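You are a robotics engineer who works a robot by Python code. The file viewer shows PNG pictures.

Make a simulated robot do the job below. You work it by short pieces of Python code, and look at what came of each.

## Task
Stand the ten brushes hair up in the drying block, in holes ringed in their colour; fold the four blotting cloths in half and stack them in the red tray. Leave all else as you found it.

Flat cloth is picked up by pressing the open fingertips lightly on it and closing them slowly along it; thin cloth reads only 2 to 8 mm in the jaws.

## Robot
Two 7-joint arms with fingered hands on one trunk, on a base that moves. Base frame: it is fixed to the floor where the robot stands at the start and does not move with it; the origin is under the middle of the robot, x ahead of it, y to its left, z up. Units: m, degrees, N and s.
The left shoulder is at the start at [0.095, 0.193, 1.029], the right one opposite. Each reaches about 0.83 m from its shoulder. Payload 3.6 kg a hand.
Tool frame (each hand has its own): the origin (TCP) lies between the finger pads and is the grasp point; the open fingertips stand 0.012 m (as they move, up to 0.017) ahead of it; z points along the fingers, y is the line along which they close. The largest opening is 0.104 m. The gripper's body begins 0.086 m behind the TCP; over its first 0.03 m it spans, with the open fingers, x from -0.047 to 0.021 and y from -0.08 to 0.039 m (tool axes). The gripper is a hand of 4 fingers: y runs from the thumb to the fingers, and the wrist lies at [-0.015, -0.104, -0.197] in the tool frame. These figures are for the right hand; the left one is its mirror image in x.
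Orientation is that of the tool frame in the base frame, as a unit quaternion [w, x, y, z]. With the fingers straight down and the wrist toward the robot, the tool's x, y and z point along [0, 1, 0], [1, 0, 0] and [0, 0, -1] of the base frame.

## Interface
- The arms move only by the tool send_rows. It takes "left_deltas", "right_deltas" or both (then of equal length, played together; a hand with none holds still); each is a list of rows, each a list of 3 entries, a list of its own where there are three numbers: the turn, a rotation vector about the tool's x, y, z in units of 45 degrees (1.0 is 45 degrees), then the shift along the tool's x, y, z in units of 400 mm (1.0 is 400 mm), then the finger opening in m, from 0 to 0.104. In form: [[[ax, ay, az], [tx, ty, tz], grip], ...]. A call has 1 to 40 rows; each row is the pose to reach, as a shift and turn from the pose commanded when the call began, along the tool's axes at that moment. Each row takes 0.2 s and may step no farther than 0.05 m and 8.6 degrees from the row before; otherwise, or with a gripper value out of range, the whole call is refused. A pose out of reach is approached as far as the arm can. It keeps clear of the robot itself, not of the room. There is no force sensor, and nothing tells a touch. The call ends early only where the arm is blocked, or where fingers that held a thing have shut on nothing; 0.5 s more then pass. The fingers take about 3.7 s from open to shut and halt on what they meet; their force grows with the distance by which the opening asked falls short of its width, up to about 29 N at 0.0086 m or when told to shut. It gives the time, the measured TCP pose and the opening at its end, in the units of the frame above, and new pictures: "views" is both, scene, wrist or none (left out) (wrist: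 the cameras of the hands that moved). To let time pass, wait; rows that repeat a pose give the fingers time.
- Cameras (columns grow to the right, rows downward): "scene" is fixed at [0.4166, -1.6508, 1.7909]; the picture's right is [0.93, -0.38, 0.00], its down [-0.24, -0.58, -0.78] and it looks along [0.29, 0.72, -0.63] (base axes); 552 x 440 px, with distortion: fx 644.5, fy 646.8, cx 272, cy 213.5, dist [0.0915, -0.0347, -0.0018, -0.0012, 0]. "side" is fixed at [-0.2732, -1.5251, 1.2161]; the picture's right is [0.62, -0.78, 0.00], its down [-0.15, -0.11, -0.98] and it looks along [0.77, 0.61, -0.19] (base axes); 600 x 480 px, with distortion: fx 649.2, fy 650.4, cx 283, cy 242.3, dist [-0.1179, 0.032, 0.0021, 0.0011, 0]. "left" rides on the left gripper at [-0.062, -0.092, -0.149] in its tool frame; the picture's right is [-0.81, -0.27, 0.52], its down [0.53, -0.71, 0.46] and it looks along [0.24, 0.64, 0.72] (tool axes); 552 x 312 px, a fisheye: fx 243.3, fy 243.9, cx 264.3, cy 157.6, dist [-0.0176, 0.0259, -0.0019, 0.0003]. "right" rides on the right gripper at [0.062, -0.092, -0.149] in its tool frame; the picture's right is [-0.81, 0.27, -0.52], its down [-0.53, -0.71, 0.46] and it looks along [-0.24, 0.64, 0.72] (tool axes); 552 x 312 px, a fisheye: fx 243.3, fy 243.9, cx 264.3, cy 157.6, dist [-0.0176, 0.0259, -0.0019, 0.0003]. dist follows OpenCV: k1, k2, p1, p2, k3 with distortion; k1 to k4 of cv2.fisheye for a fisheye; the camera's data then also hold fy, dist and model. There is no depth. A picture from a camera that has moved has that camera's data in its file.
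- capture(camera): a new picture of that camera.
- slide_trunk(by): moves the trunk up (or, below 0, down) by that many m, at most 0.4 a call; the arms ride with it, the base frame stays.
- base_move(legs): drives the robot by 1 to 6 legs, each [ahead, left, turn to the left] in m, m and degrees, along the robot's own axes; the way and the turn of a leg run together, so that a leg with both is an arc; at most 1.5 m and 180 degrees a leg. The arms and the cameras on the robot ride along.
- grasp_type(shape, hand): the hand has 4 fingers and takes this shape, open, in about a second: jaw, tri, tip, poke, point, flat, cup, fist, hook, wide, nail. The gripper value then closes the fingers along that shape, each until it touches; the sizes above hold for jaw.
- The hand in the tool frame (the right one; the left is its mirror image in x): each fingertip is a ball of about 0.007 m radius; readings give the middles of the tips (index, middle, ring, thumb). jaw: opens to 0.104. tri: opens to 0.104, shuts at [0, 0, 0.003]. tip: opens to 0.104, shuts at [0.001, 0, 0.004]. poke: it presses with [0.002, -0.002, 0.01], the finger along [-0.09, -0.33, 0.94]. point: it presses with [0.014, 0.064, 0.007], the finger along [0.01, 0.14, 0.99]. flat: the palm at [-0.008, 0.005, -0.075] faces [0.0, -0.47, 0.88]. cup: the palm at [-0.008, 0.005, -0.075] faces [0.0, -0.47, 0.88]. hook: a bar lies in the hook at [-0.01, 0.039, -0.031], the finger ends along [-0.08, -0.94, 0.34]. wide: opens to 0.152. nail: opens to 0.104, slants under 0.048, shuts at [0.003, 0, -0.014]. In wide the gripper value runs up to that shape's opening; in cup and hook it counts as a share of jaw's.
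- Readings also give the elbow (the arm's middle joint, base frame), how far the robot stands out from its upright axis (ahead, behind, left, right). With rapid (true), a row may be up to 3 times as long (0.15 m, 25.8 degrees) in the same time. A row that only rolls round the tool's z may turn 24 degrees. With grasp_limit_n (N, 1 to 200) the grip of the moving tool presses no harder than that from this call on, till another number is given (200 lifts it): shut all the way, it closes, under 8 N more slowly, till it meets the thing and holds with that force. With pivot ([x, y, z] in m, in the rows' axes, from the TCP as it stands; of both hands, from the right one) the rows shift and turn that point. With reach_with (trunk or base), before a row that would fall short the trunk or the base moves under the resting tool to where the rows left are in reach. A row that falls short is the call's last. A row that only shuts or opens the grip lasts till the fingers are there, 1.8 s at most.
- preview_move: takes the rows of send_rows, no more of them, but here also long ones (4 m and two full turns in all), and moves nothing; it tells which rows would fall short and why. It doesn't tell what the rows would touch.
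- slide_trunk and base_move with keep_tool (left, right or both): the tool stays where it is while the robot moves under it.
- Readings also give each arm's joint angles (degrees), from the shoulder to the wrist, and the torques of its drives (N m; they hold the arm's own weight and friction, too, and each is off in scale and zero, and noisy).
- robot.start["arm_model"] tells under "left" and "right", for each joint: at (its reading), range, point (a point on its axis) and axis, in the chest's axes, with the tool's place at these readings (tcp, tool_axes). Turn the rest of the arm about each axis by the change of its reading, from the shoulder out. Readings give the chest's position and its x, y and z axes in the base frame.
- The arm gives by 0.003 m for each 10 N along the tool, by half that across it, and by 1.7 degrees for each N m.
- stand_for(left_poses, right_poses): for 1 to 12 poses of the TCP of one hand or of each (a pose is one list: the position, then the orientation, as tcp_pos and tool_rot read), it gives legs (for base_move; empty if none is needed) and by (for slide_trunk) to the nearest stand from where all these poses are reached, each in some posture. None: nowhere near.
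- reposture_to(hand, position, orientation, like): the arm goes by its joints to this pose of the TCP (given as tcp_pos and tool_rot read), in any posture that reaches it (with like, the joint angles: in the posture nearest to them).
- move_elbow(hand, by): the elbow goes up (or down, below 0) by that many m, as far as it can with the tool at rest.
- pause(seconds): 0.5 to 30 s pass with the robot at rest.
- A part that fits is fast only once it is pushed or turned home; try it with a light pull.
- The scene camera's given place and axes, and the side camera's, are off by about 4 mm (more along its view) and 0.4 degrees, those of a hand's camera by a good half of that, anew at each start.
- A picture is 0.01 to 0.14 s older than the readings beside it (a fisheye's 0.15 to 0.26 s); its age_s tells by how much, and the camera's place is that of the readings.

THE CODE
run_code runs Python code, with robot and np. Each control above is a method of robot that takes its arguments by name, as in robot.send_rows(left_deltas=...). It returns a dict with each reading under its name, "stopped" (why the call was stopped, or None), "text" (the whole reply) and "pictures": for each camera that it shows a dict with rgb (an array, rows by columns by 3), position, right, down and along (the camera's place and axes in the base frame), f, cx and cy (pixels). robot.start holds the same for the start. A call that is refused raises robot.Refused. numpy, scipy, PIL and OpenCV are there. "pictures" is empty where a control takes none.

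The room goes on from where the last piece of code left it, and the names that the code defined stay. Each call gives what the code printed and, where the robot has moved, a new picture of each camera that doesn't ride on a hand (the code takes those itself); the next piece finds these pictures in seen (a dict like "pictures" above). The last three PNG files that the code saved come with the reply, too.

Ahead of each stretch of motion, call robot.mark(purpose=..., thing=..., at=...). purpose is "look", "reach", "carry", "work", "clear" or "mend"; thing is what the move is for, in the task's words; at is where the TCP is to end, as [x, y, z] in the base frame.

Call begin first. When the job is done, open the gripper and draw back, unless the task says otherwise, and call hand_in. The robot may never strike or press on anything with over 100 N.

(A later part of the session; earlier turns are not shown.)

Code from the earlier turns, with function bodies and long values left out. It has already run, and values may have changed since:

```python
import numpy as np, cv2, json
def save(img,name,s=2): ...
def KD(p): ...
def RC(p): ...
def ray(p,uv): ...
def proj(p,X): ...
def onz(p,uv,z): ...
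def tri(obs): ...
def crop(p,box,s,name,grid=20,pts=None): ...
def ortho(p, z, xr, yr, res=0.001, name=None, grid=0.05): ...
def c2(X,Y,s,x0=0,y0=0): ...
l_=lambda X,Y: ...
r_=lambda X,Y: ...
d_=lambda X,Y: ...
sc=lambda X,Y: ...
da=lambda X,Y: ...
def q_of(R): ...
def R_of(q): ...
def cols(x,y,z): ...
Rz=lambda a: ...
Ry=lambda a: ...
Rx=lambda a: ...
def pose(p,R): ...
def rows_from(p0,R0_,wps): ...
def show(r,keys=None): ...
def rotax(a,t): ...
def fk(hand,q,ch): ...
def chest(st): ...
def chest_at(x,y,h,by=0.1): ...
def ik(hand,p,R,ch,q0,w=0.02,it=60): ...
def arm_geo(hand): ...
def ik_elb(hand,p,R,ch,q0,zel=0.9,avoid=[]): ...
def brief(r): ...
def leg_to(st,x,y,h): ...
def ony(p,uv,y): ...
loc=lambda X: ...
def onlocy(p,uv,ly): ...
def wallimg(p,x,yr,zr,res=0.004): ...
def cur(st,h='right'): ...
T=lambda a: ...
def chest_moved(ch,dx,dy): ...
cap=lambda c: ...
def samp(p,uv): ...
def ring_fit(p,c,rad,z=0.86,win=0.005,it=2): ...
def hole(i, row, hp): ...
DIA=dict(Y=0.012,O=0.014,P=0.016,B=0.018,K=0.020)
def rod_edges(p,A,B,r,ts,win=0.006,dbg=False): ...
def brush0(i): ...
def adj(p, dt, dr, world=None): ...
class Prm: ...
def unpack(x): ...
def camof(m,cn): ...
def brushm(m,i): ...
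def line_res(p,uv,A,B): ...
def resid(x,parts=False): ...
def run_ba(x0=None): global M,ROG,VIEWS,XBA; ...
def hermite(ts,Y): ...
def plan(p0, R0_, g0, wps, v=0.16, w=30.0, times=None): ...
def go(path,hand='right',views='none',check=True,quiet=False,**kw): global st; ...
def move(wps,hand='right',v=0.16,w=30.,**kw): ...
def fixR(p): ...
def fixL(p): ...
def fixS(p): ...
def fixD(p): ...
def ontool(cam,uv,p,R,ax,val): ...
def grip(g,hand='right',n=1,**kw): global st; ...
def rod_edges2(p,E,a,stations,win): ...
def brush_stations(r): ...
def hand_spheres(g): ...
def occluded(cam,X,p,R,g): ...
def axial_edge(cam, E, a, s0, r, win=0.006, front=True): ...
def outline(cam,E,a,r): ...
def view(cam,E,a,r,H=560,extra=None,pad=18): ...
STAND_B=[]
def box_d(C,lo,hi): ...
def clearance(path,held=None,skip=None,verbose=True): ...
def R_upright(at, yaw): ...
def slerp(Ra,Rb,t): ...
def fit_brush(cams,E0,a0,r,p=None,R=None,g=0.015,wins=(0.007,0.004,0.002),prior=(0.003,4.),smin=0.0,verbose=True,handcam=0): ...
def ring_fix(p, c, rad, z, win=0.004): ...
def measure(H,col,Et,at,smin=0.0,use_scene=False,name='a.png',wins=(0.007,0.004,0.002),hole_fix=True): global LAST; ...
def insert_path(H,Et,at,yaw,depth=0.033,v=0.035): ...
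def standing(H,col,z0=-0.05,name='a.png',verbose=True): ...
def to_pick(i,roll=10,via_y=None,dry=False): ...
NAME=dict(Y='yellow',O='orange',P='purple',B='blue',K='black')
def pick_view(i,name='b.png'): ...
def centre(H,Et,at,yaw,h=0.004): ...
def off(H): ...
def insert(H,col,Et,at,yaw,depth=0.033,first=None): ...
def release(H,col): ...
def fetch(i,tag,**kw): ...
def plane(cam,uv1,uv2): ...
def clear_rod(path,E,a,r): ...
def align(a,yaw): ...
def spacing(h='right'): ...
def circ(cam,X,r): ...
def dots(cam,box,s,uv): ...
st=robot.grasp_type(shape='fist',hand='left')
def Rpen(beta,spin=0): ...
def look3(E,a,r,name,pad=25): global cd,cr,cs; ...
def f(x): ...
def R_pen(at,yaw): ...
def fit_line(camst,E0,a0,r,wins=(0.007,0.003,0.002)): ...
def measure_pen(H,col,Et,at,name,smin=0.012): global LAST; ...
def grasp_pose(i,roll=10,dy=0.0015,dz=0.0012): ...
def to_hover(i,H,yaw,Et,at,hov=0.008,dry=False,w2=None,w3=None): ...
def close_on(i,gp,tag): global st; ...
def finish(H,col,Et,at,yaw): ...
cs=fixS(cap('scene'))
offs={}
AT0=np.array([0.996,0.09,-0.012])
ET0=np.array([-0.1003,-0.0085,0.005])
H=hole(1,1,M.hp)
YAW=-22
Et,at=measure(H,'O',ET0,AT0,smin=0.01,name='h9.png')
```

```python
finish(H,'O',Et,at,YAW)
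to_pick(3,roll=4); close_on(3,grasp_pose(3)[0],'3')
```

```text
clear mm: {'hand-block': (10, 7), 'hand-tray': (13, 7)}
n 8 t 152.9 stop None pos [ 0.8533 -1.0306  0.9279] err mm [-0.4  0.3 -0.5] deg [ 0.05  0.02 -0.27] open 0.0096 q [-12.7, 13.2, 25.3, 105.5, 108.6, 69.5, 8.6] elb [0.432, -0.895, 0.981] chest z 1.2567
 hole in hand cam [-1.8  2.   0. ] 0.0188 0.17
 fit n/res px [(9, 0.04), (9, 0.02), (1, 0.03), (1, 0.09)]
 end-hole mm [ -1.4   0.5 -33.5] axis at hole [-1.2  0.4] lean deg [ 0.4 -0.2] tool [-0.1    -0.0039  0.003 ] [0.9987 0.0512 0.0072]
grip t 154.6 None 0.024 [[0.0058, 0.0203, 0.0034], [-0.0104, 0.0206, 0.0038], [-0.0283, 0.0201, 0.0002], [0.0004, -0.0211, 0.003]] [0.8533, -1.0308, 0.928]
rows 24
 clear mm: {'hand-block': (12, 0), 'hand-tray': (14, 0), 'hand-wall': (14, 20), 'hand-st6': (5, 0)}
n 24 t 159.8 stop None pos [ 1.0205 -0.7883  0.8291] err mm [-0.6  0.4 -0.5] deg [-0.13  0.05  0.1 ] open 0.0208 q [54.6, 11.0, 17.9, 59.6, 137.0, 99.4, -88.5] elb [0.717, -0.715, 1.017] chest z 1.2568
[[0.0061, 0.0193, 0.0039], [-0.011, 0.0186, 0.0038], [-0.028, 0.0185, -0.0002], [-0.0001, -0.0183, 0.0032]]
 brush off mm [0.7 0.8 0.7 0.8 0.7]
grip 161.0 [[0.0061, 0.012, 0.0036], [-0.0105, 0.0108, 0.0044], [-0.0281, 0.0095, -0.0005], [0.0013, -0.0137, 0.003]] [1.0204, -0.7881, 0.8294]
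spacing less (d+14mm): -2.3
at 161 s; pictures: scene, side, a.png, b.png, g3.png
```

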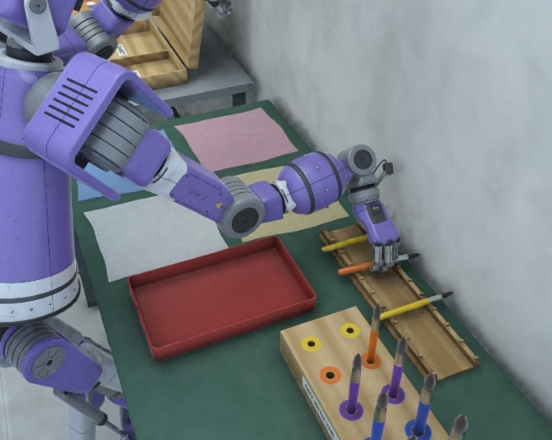

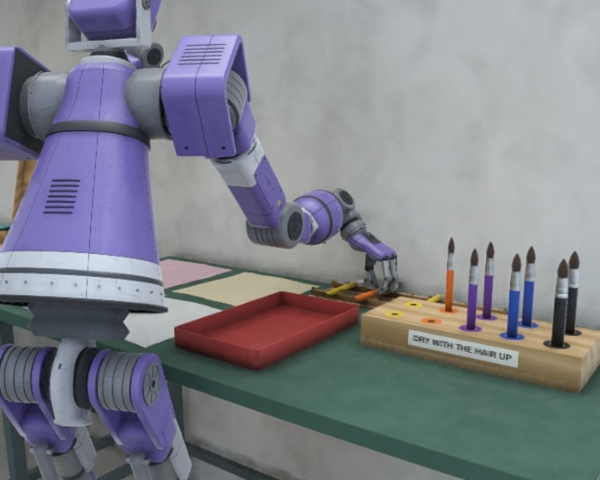

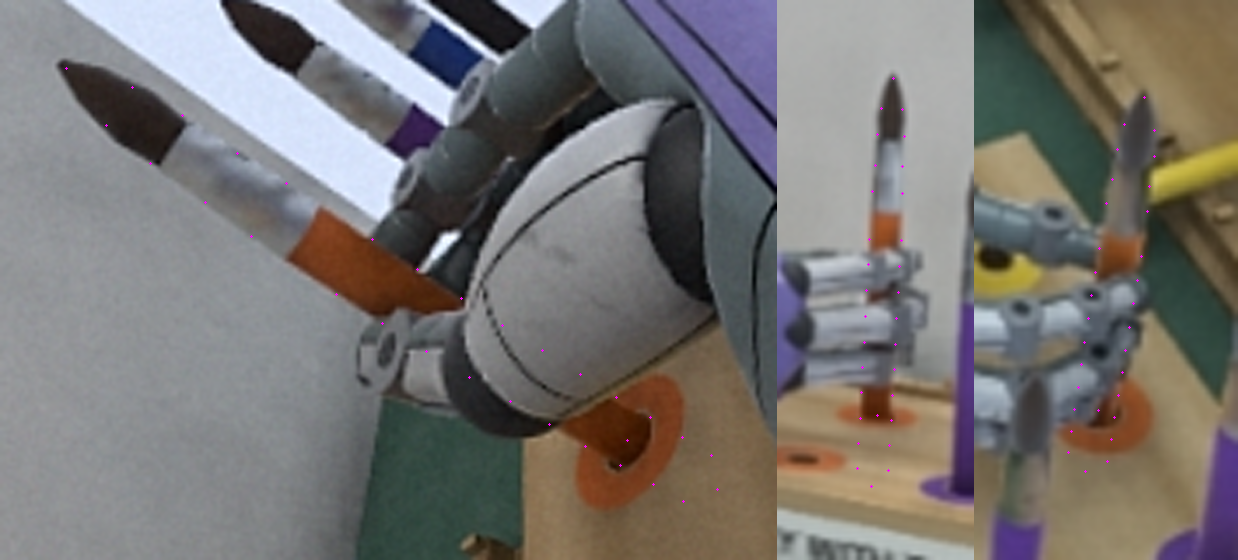

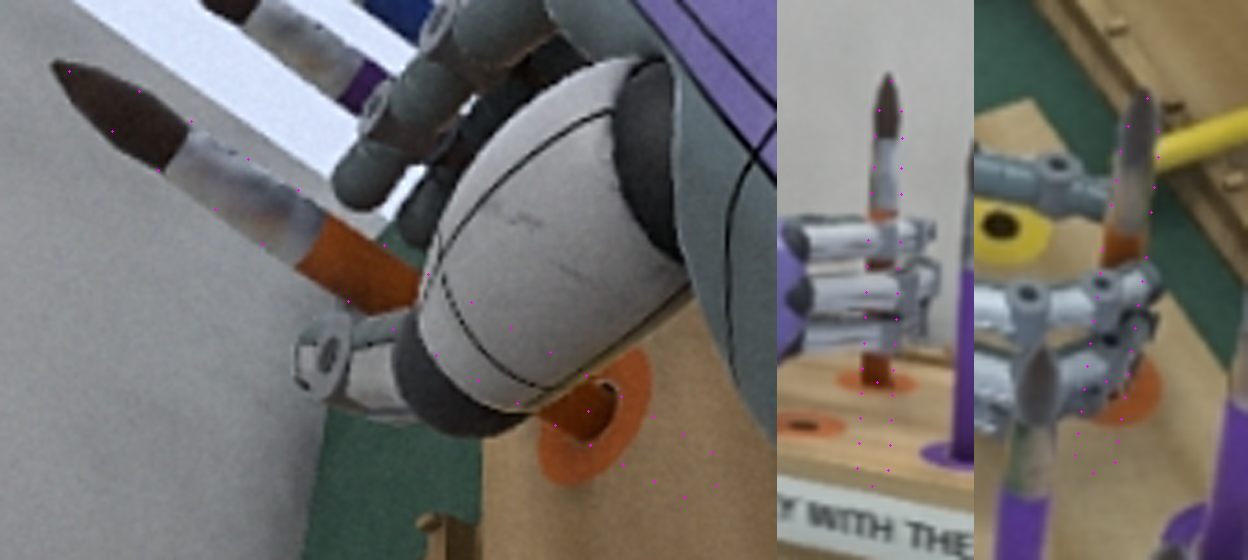

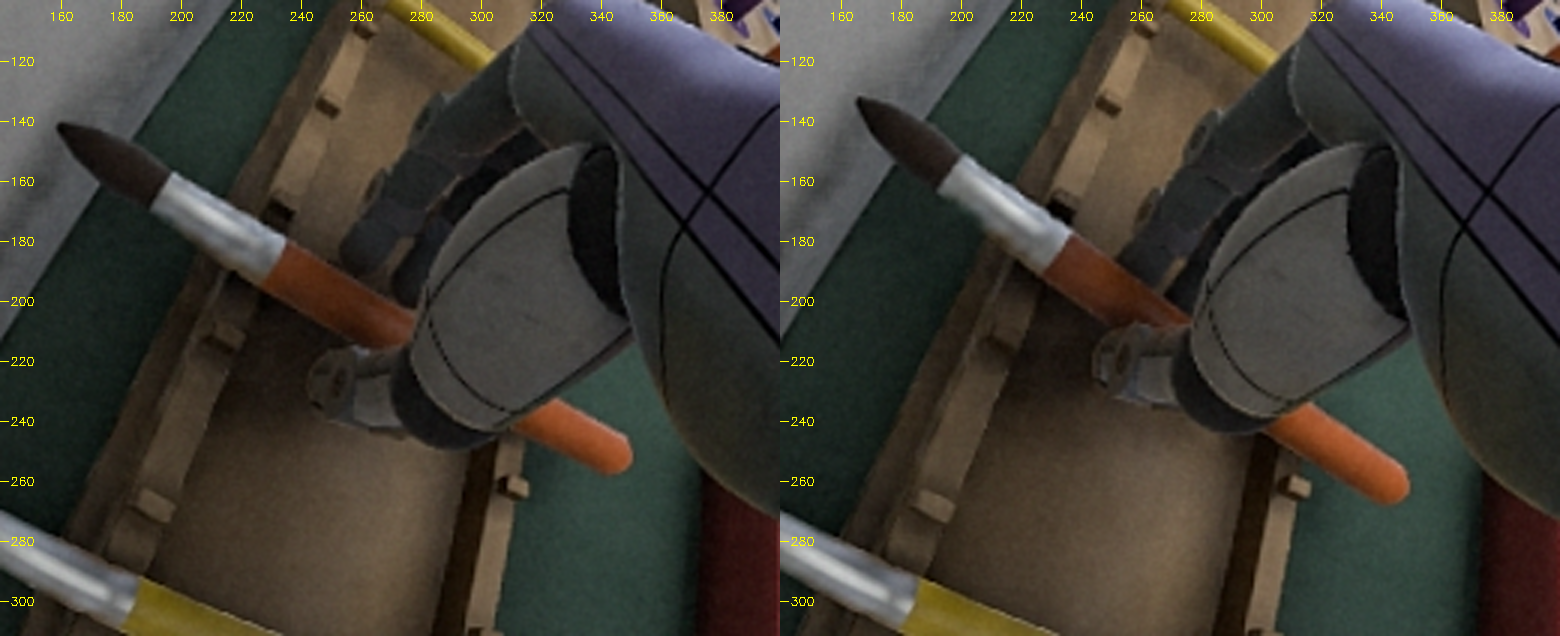

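```python
AT0=np.array([0.997,0.075,-0.005]); ET0=np.array([-0.1003,-0.007,0.0045])
H=hole(1,0,M.hp); YAW=-30
to_hover(3,H,YAW,ET0,AT0)
Et,at=measure(H,'O',ET0,AT0,smin=0.01,name='h3.png')
```

```text
rows 21
 clear mm: {'hand-wall': (15, 0), 'brush-block': (24, 18)}
n 21 t 165.6 stop None pos [ 0.7726 -1.032   0.969 ] err mm [ 0.  -1.1 -0.9] deg [ 0.38  0.05 -0.04] open 0.007 q [-24.6, 11.3, 23.1, 121.1, 111.0, 83.8, 4.6] elb [0.38, -0.913, 1.014] chest z 1.2575
[[0.0075, 0.0111, 0.0051], [-0.0105, 0.0108, 0.0044], [-0.0277, 0.0086, 0.0], [0.0005, -0.0126, 0.0029]]
 hole in hand cam [-2.4  2.5  0. ] 0.0187 0.12
 fit n/res px [(16, 0.07), (17, 0.04), (1, 0.09), (1, 0.27)]
 end-hole mm [-0.4  2.5  7.8] axis at hole [-0.4  2.6] lean deg [ 0.1 -0.8] tool [-0.0995 -0.0085  0.0044] [ 0.9967  0.0806 -0.0003]
at 166 s; pictures: scene, side, h3.png
```

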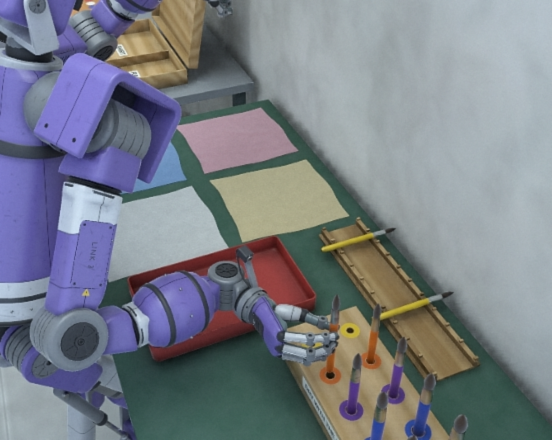

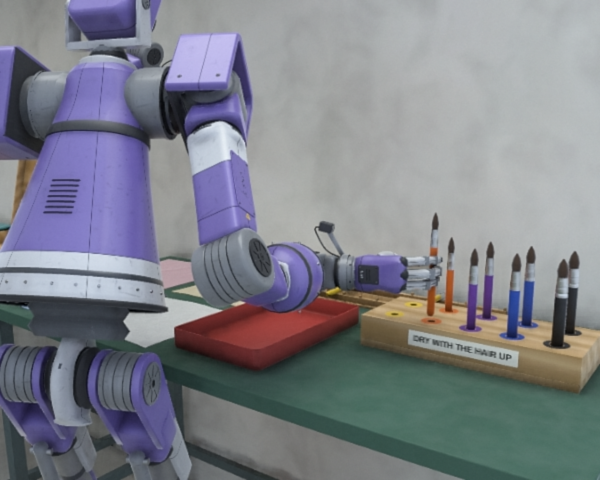

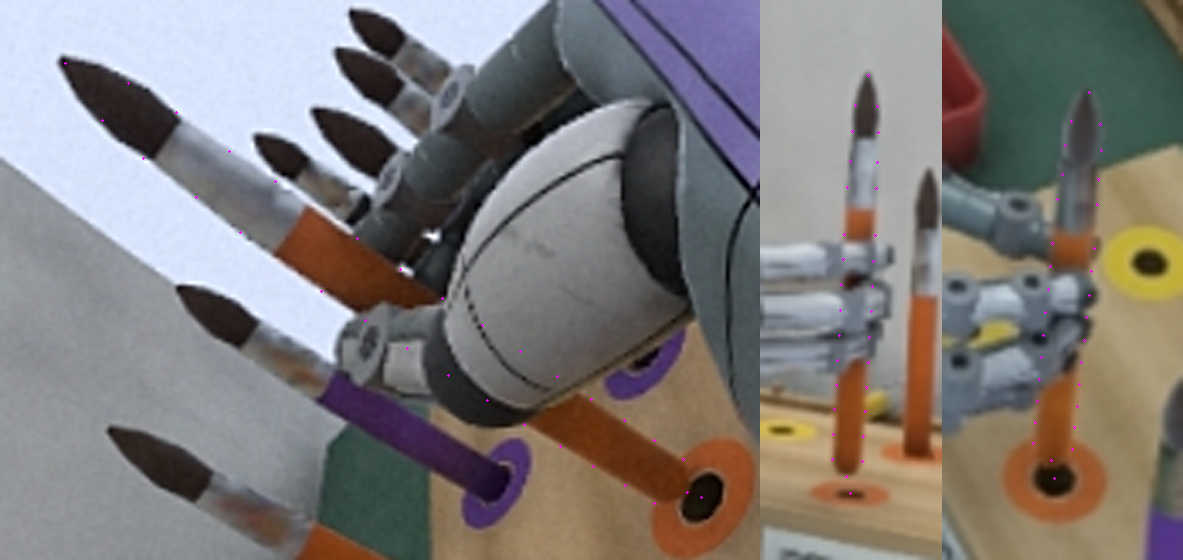

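```python
finish(H,'O',Et,at,YAW)
to_pick(6,roll=5); close_on(6,grasp_pose(6)[0],'6')
```

```text
clear mm: {'hand-block': (29, 7), 'hand-tray': (9, 7)}
n 8 t 167.6 stop None pos [ 0.7733 -1.0331  0.9281] err mm [ 0.5 -0.  -0.1] deg [ 0.04 -0.17 -0.01] open 0.0076 q [-22.4, 12.6, 19.4, 111.8, 108.5, 84.5, 12.2] elb [0.392, -0.912, 1.007] chest z 1.2571
 hole in hand cam [-1.6  2.9  0. ] 0.0188 0.09
 fit n/res px [(9, 0.22), (9, 0.09), (1, 0.05), (1, 0.15)]
 end-hole mm [  2.    0.5 -33.4] axis at hole [1.5 0.4] lean deg [-0.9 -0.3] tool [-0.0997 -0.0095  0.0052] [ 0.9958  0.0907 -0.01  ]
grip t 169.0 None 0.0272 [[0.0066, 0.0197, 0.004], [-0.0113, 0.0195, 0.0051], [-0.0283, 0.021, 0.0003], [0.0001, -0.0213, 0.0034]] [0.7734, -1.0331, 0.9281]
rows 24
 clear mm: {'hand-tray': (10, 0), 'hand-wall': (12, 20), 'hand-st7': (3, 0)}
n 24 t 174.2 stop None pos [ 1.0236 -0.92    0.8298] err mm [0.4 1.  1.2] deg [ 0.07 -0.29  0.06] open 0.0182 q [51.7, 17.4, 34.0, 60.3, 133.7, 88.1, -100.9] elb [0.718, -0.761, 1.016] chest z 1.2572
[[0.006, 0.0166, 0.0041], [-0.011, 0.0173, 0.0042], [-0.0279, 0.0174, 0.0003], [-0.0004, -0.017, 0.0027]]
 brush off mm [1.8 1.7 1.7 1.9 1.7]
grip 175.5 [[0.0058, 0.0103, 0.0049], [-0.0109, 0.0107, 0.0032], [-0.0261, 0.0084, 0.0001], [0.0006, -0.0111, 0.0025]] [1.0225, -0.9197, 0.8286]
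spacing less (d+14mm): -4.6
at 176 s; pictures: scene, side, a.png, b.png, g6.png
```

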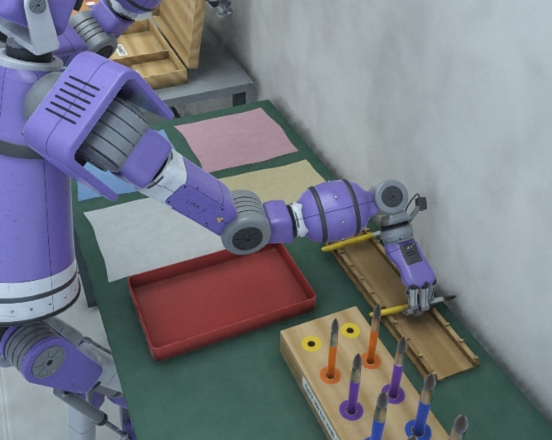

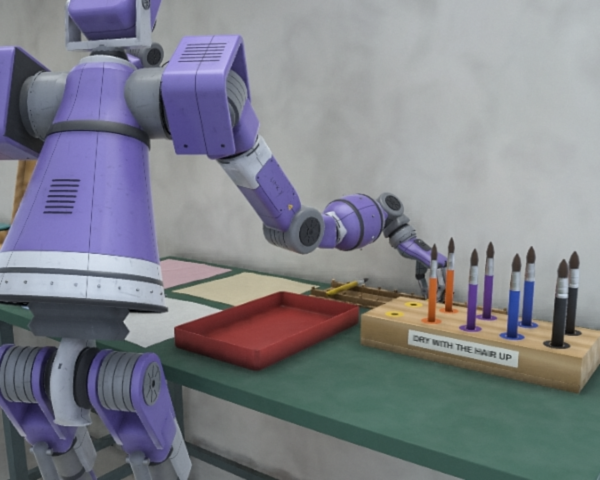

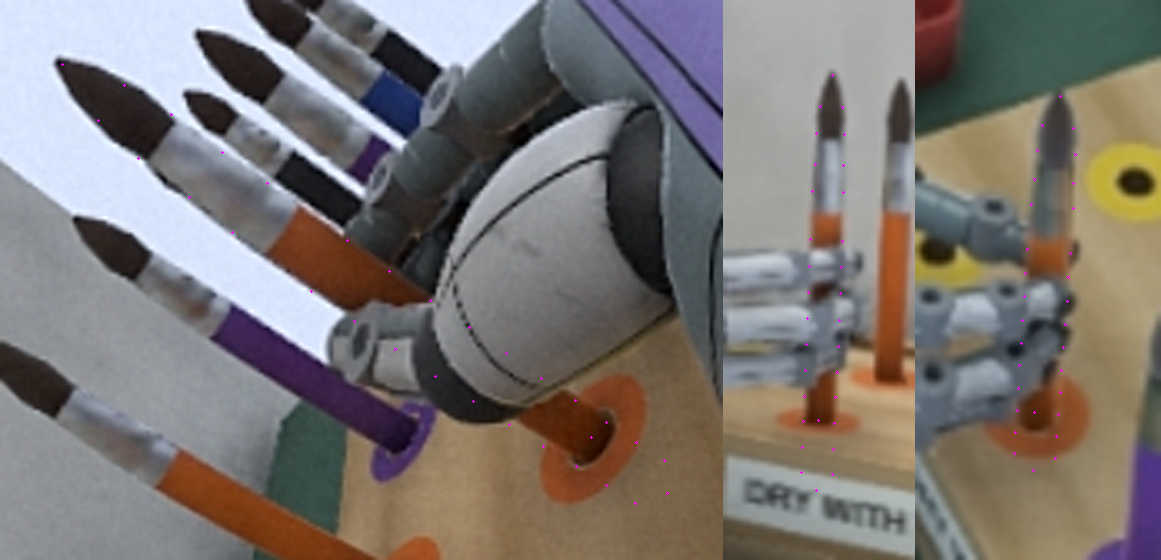

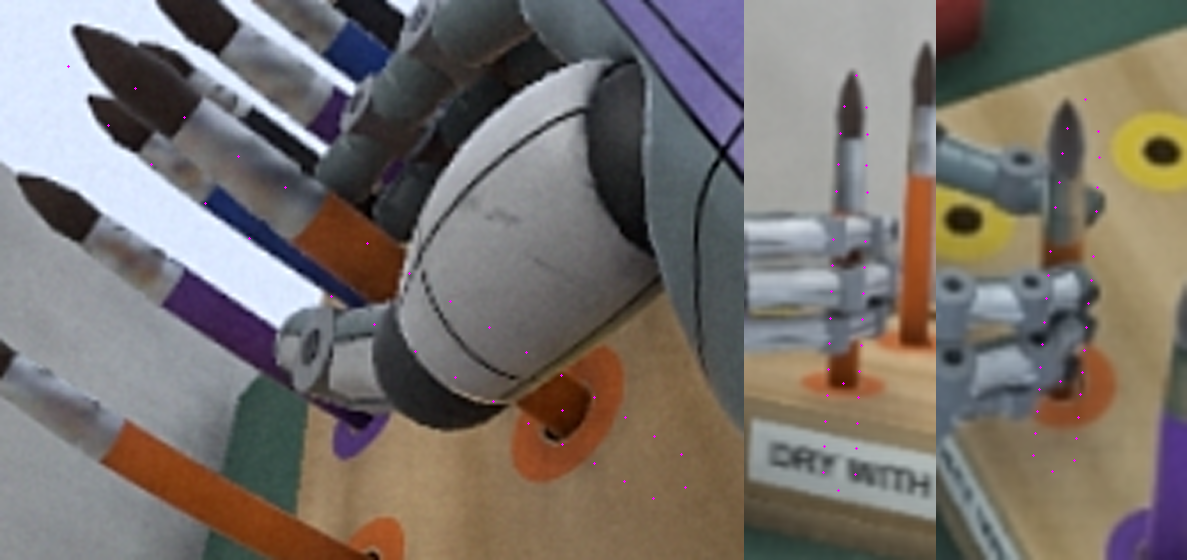

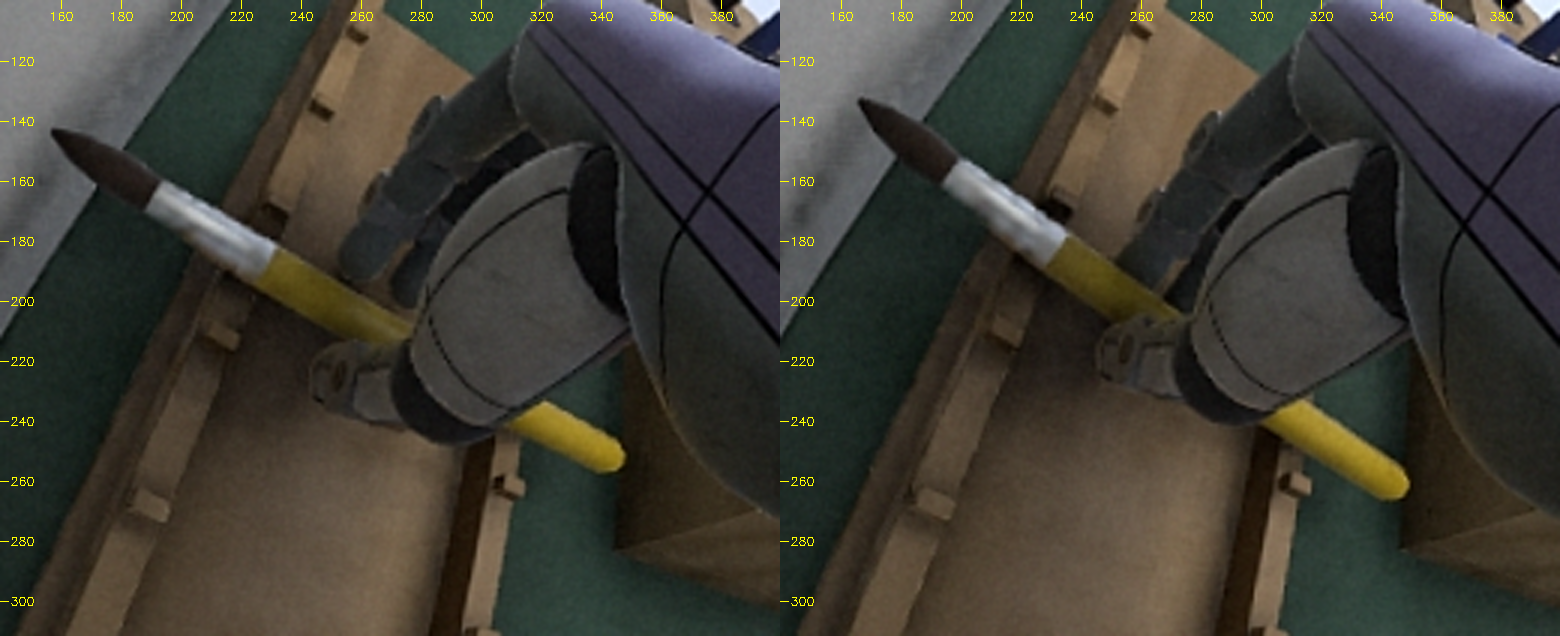

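```python
AT0=np.array([0.997,0.075,-0.005]); ET0=np.array([-0.0997,-0.0075,0.0045])
H=hole(0,1,M.hp); YAW=-28
to_hover(6,H,YAW,ET0,AT0,w2=np.array([0.995,-0.922,0.94]))
Et,at=measure(H,'Y',ET0,AT0,smin=0.01,name='h6.png')
```

```text
rows 21
 clear mm: {'hand-wall': (14, 0), 'brush-block': (14, 3)}
n 21 t 180.2 stop None pos [ 0.8518 -0.9552  0.9691] err mm [ 0.8 -0.2 -0.2] deg [0.05 0.3  0.06] open 0.006 q [-6.4, 12.5, 14.8, 115.3, 105.4, 86.9, -5.9] elb [0.455, -0.872, 0.966] chest z 1.257
[[0.0073, 0.0108, 0.0039], [-0.0109, 0.0107, 0.0032], [-0.0266, 0.0086, 0.0006], [0.0005, -0.0114, 0.0034]]
 hole in hand cam [-2.   2.8  0. ] 0.0178 0.1
 fit n/res px [(16, 0.06), (18, 0.05), (1, 0.05), (1, 0.15)]
 end-hole mm [-0.3  1.9  8.1] axis at hole [-0.3  2.1] lean deg [ 0.1 -1. ] tool [-0.0993 -0.0082  0.0046] [0.9958 0.0912 0.    ]
at 180 s; pictures: scene, side, h6.png
```

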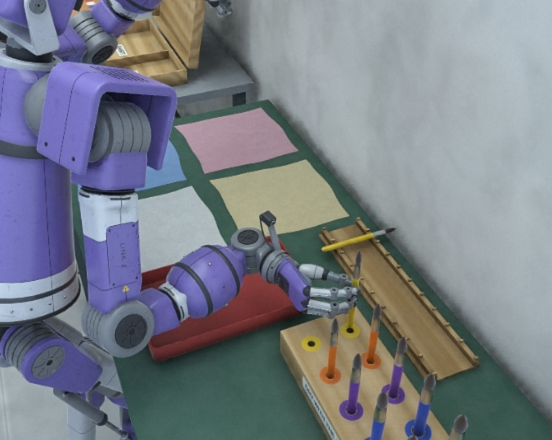

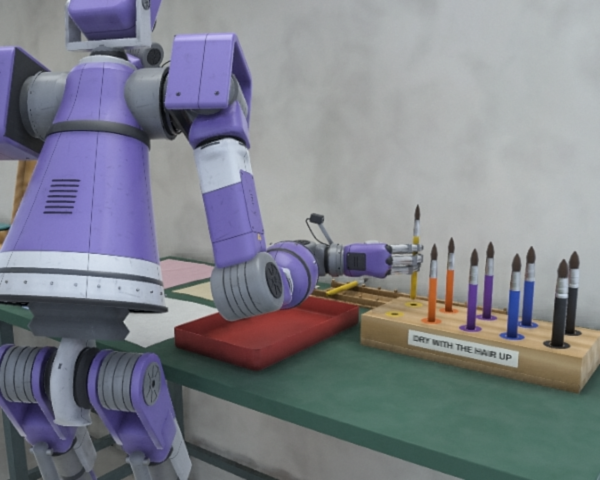

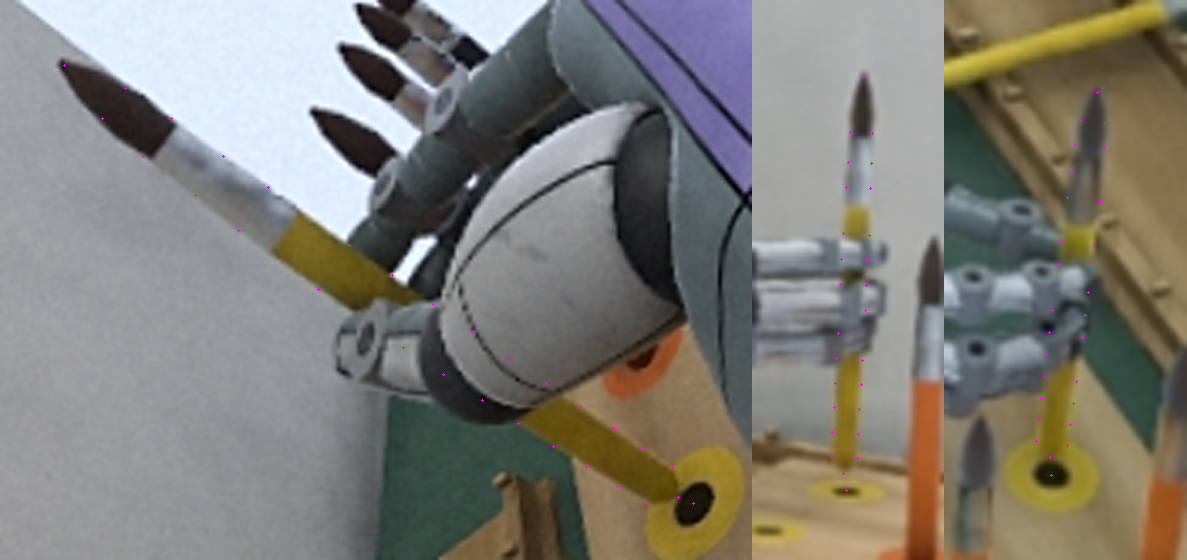

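```python
def release(H,col):
    robot.mark(purpose="clear",thing=NAME[col]+" brush",at=[float(k) for k in cur(st)[0]])
    grip(DIA[col]+0.016); STAND_B.append((H.copy(),DIA[col]/2)); standing(H,col,name='b.png')
finish(H,'Y',Et,at,YAW)
to_pick(1,roll=0); close_on(1,grasp_pose(1)[0],'1')
```

```text
clear mm: {'hand-block': (21, 7), 'hand-tray': (8, 7)}
n 8 t 182.0 stop None pos [ 0.8521 -0.9553  0.9284] err mm [0.2 0.1 0.4] deg [ 0.36 -0.14 -0.02] open 0.006 q [-5.0, 11.4, 13.3, 106.1, 102.5, 85.6, 2.2] elb [0.457, -0.864, 0.962] chest z 1.257
 hole in hand cam [-2.2  4.   0. ] 0.0179 0.23
 fit n/res px [(9, 0.05), (9, 0.1), (1, 0.06), (1, 0.22)]
 end-hole mm [  0.3  -0.2 -32.7] axis at hole [ 0.2 -0.3] lean deg [-0.2 -0.2] tool [-0.0994 -0.0074  0.0049] [ 0.996   0.0891 -0.0021]
grip t 183.4 None 0.0294 [[0.0071, 0.0216, 0.0039], [-0.0107, 0.0208, 0.0028], [-0.027, 0.0208, 0.0012], [-0.0003, -0.0218, 0.0028]] [0.8521, -0.9554, 0.9285]
rows 24
 clear mm: {'hand-block': (23, 0), 'hand-tray': (11, 0), 'hand-wall': (16, 20), 'hand-st8': (6, 0)}
n 24 t 188.7 stop None pos [ 1.0201 -0.7008  0.8277] err mm [ 0.4 -1.  -0.9] deg [-0.34 -0.    0.07] open 0.0184 q [60.6, 5.0, 15.1, 52.6, 136.8, 100.9, -81.6] elb [0.723, -0.672, 1.035] chest z 1.2571
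[[0.0058, 0.0171, 0.0033], [-0.0109, 0.0171, 0.0041], [-0.0273, 0.017, 0.001], [-0.0003, -0.018, 0.0031]]
 brush off mm [ 0.2  0.1 -0.1 -0.1 -0.4]
grip 190.6 [[0.0061, 0.0104, 0.0048], [-0.0108, 0.0089, 0.0043], [-0.027, 0.0057, 0.0], [0.0008, -0.0131, 0.004]] [1.0199, -0.7007, 0.8288]
spacing less (d+14mm): -2.5
at 191 s; pictures: scene, side, a.png, b.png, g1.png
```

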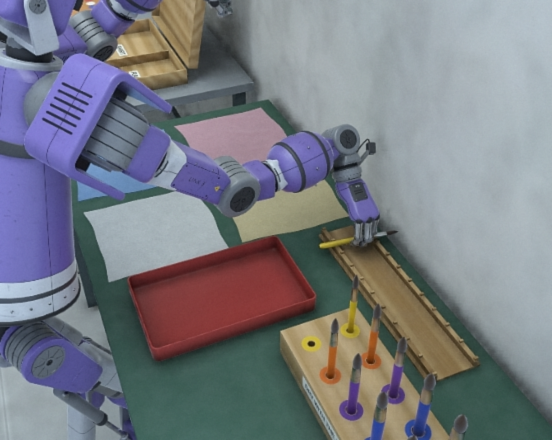

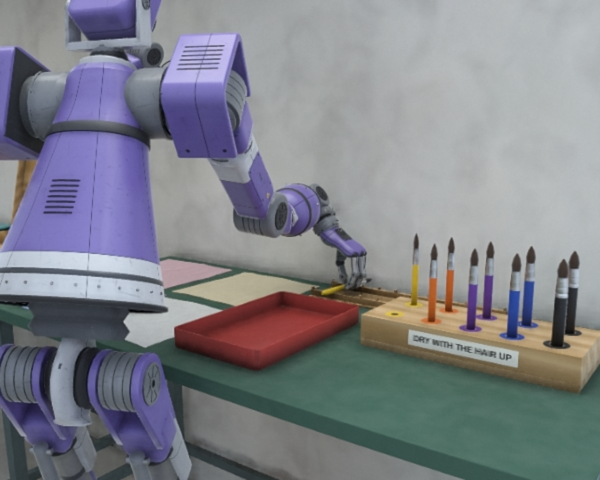

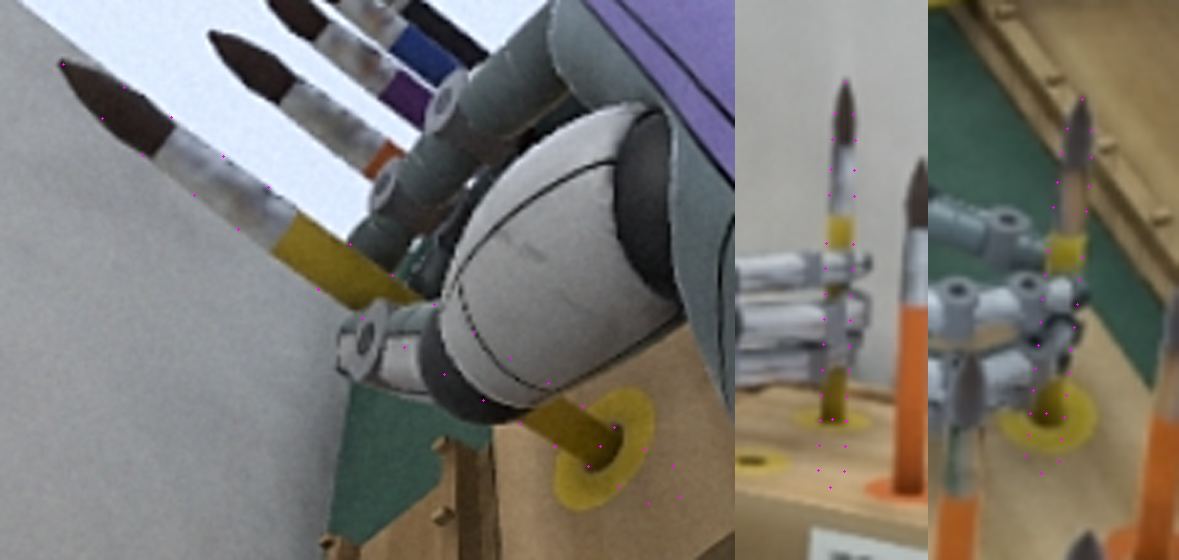

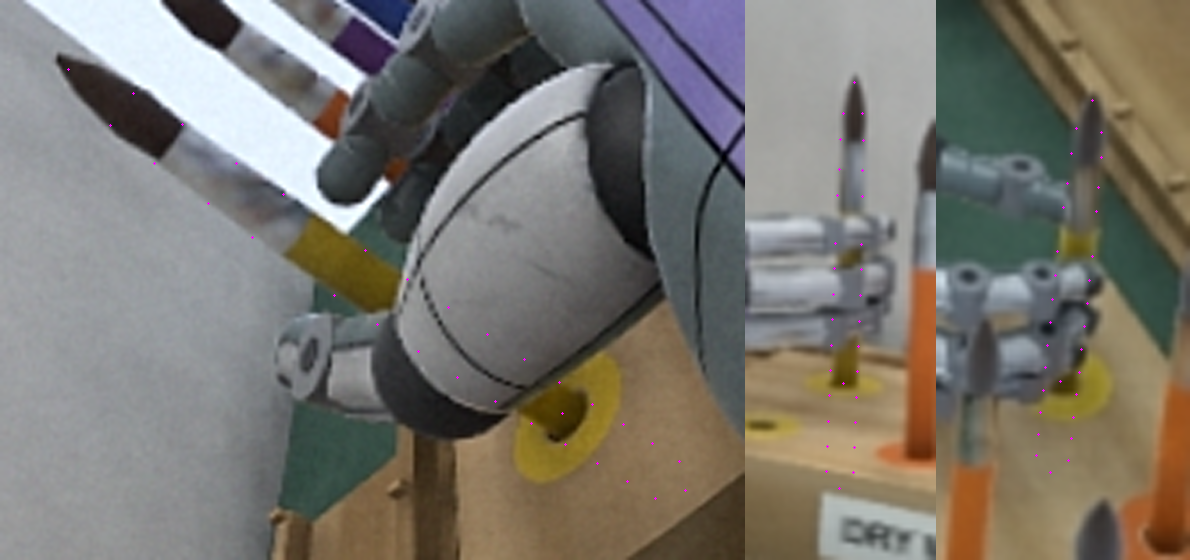

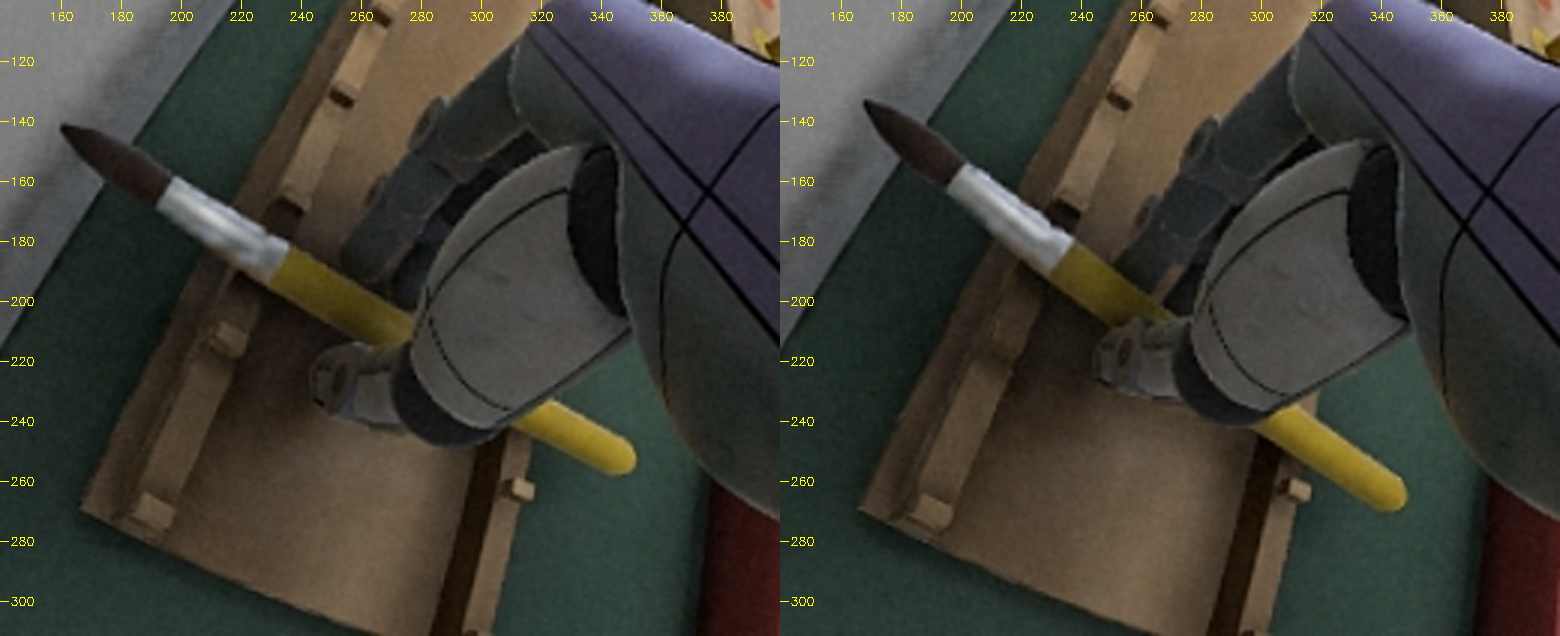

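```python
AT0=np.array([0.9955,0.095,-0.003]); ET0=np.array([-0.0997,-0.0095,0.0045])
H=hole(0,0,M.hp); YAW=-30
to_hover(1,H,YAW,ET0,AT0)
Et,at=measure(H,'Y',ET0,AT0,smin=0.01,name='h1.png')
```

```text
rows 21
 clear mm: {'hand-wall': (16, 0), 'brush-block': (24, 18)}
n 21 t 195.3 stop None pos [ 0.7699 -0.9561  0.9688] err mm [-0.8  0.2 -0.7] deg [ 0.15 -0.17 -0.2 ] open 0.003 q [-19.7, 12.2, 9.1, 123.2, 102.6, 96.3, 0.4] elb [0.398, -0.9, 0.997] chest z 1.2576
[[0.0061, 0.0104, 0.0048], [-0.0108, 0.0089, 0.0043], [-0.0279, 0.0054, -0.0009], [0.0001, -0.0136, 0.0037]]
 hole in hand cam [-1.2  3.2  0. ] 0.0178 0.09
 fit n/res px [(16, 0.1), (18, 0.07), (1, 0.01), (1, 0.08)]
 end-hole mm [-0.7  5.3  5.8] axis at hole [-0.6  5.6] lean deg [-0.6 -2.3] tool [-0.1009 -0.013   0.0035] [0.9913 0.1313 0.0099]
at 195 s; pictures: scene, side, h1.png
```

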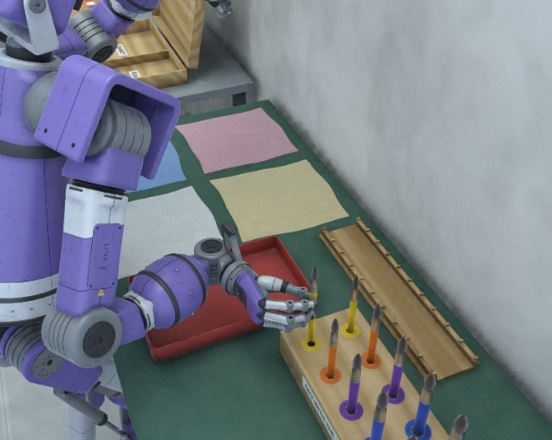

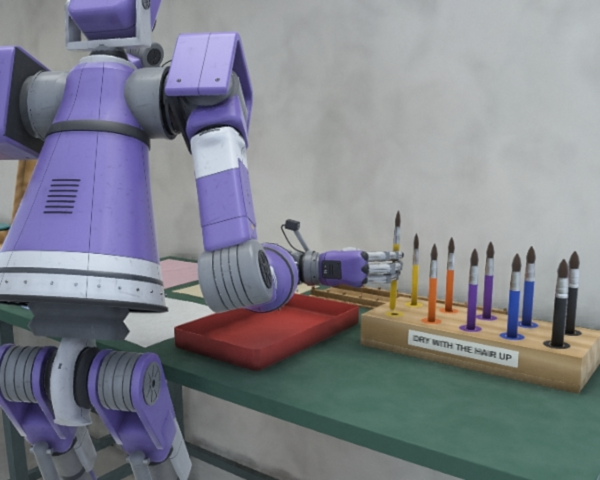

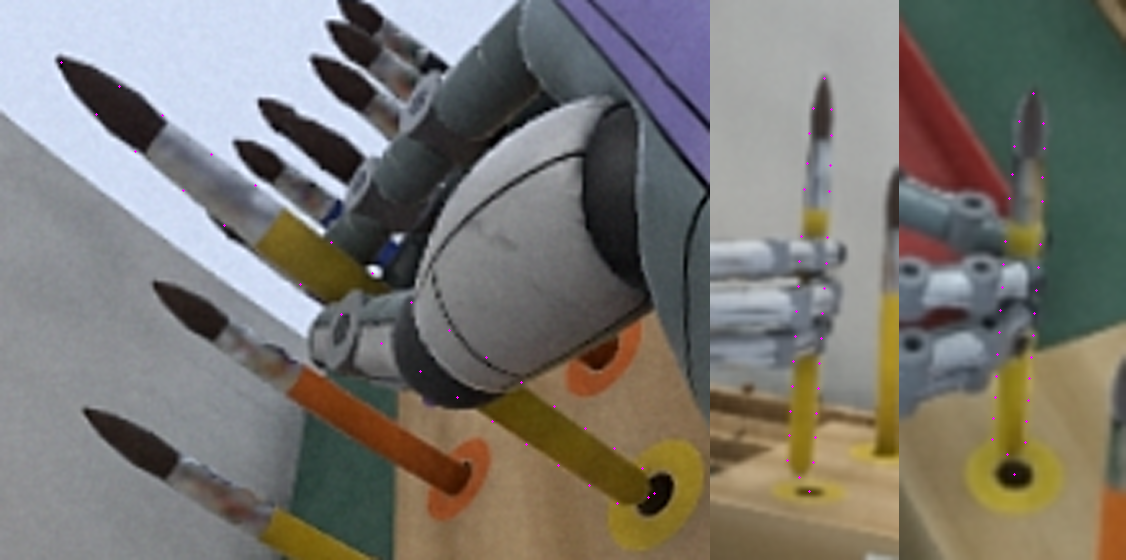

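```python
d=insert(H,'Y',Et,at,YAW,depth=0.031)
if d<-0.026: release(H,'Y')
```

```text
clear mm: {'hand-tray': (6, 6)}
n 7 t 196.9 stop None pos [ 0.7718 -0.9568  0.9322] err mm [0.2 0.5 0.2] deg [0.2  0.19 0.29] open 0.003 q [-17.9, 11.6, 7.6, 114.1, 100.4, 95.0, 6.0] elb [0.403, -0.893, 0.991] chest z 1.2576
 hole in hand cam [-1.8  3.8  0. ] 0.0178 0.2
 fit n/res px [(9, 0.07), (10, 0.04), (1, 0.08), (1, 0.28)]
 end-hole mm [  0.6   1.5 -30.9] axis at hole [0.6 1.3] lean deg [ 0.1 -0.3] tool [-0.1008 -0.0138  0.0038] [0.991  0.1337 0.0088]
grip t 198.4 None 0.0284 [[0.006, 0.0211, 0.0037], [-0.0114, 0.0202, 0.0033], [-0.0284, 0.0212, -0.0009], [0.0, -0.023, 0.004]] [0.7717, -0.9569, 0.9324]
at 198 s; pictures: scene, side, a.png, b.png
```

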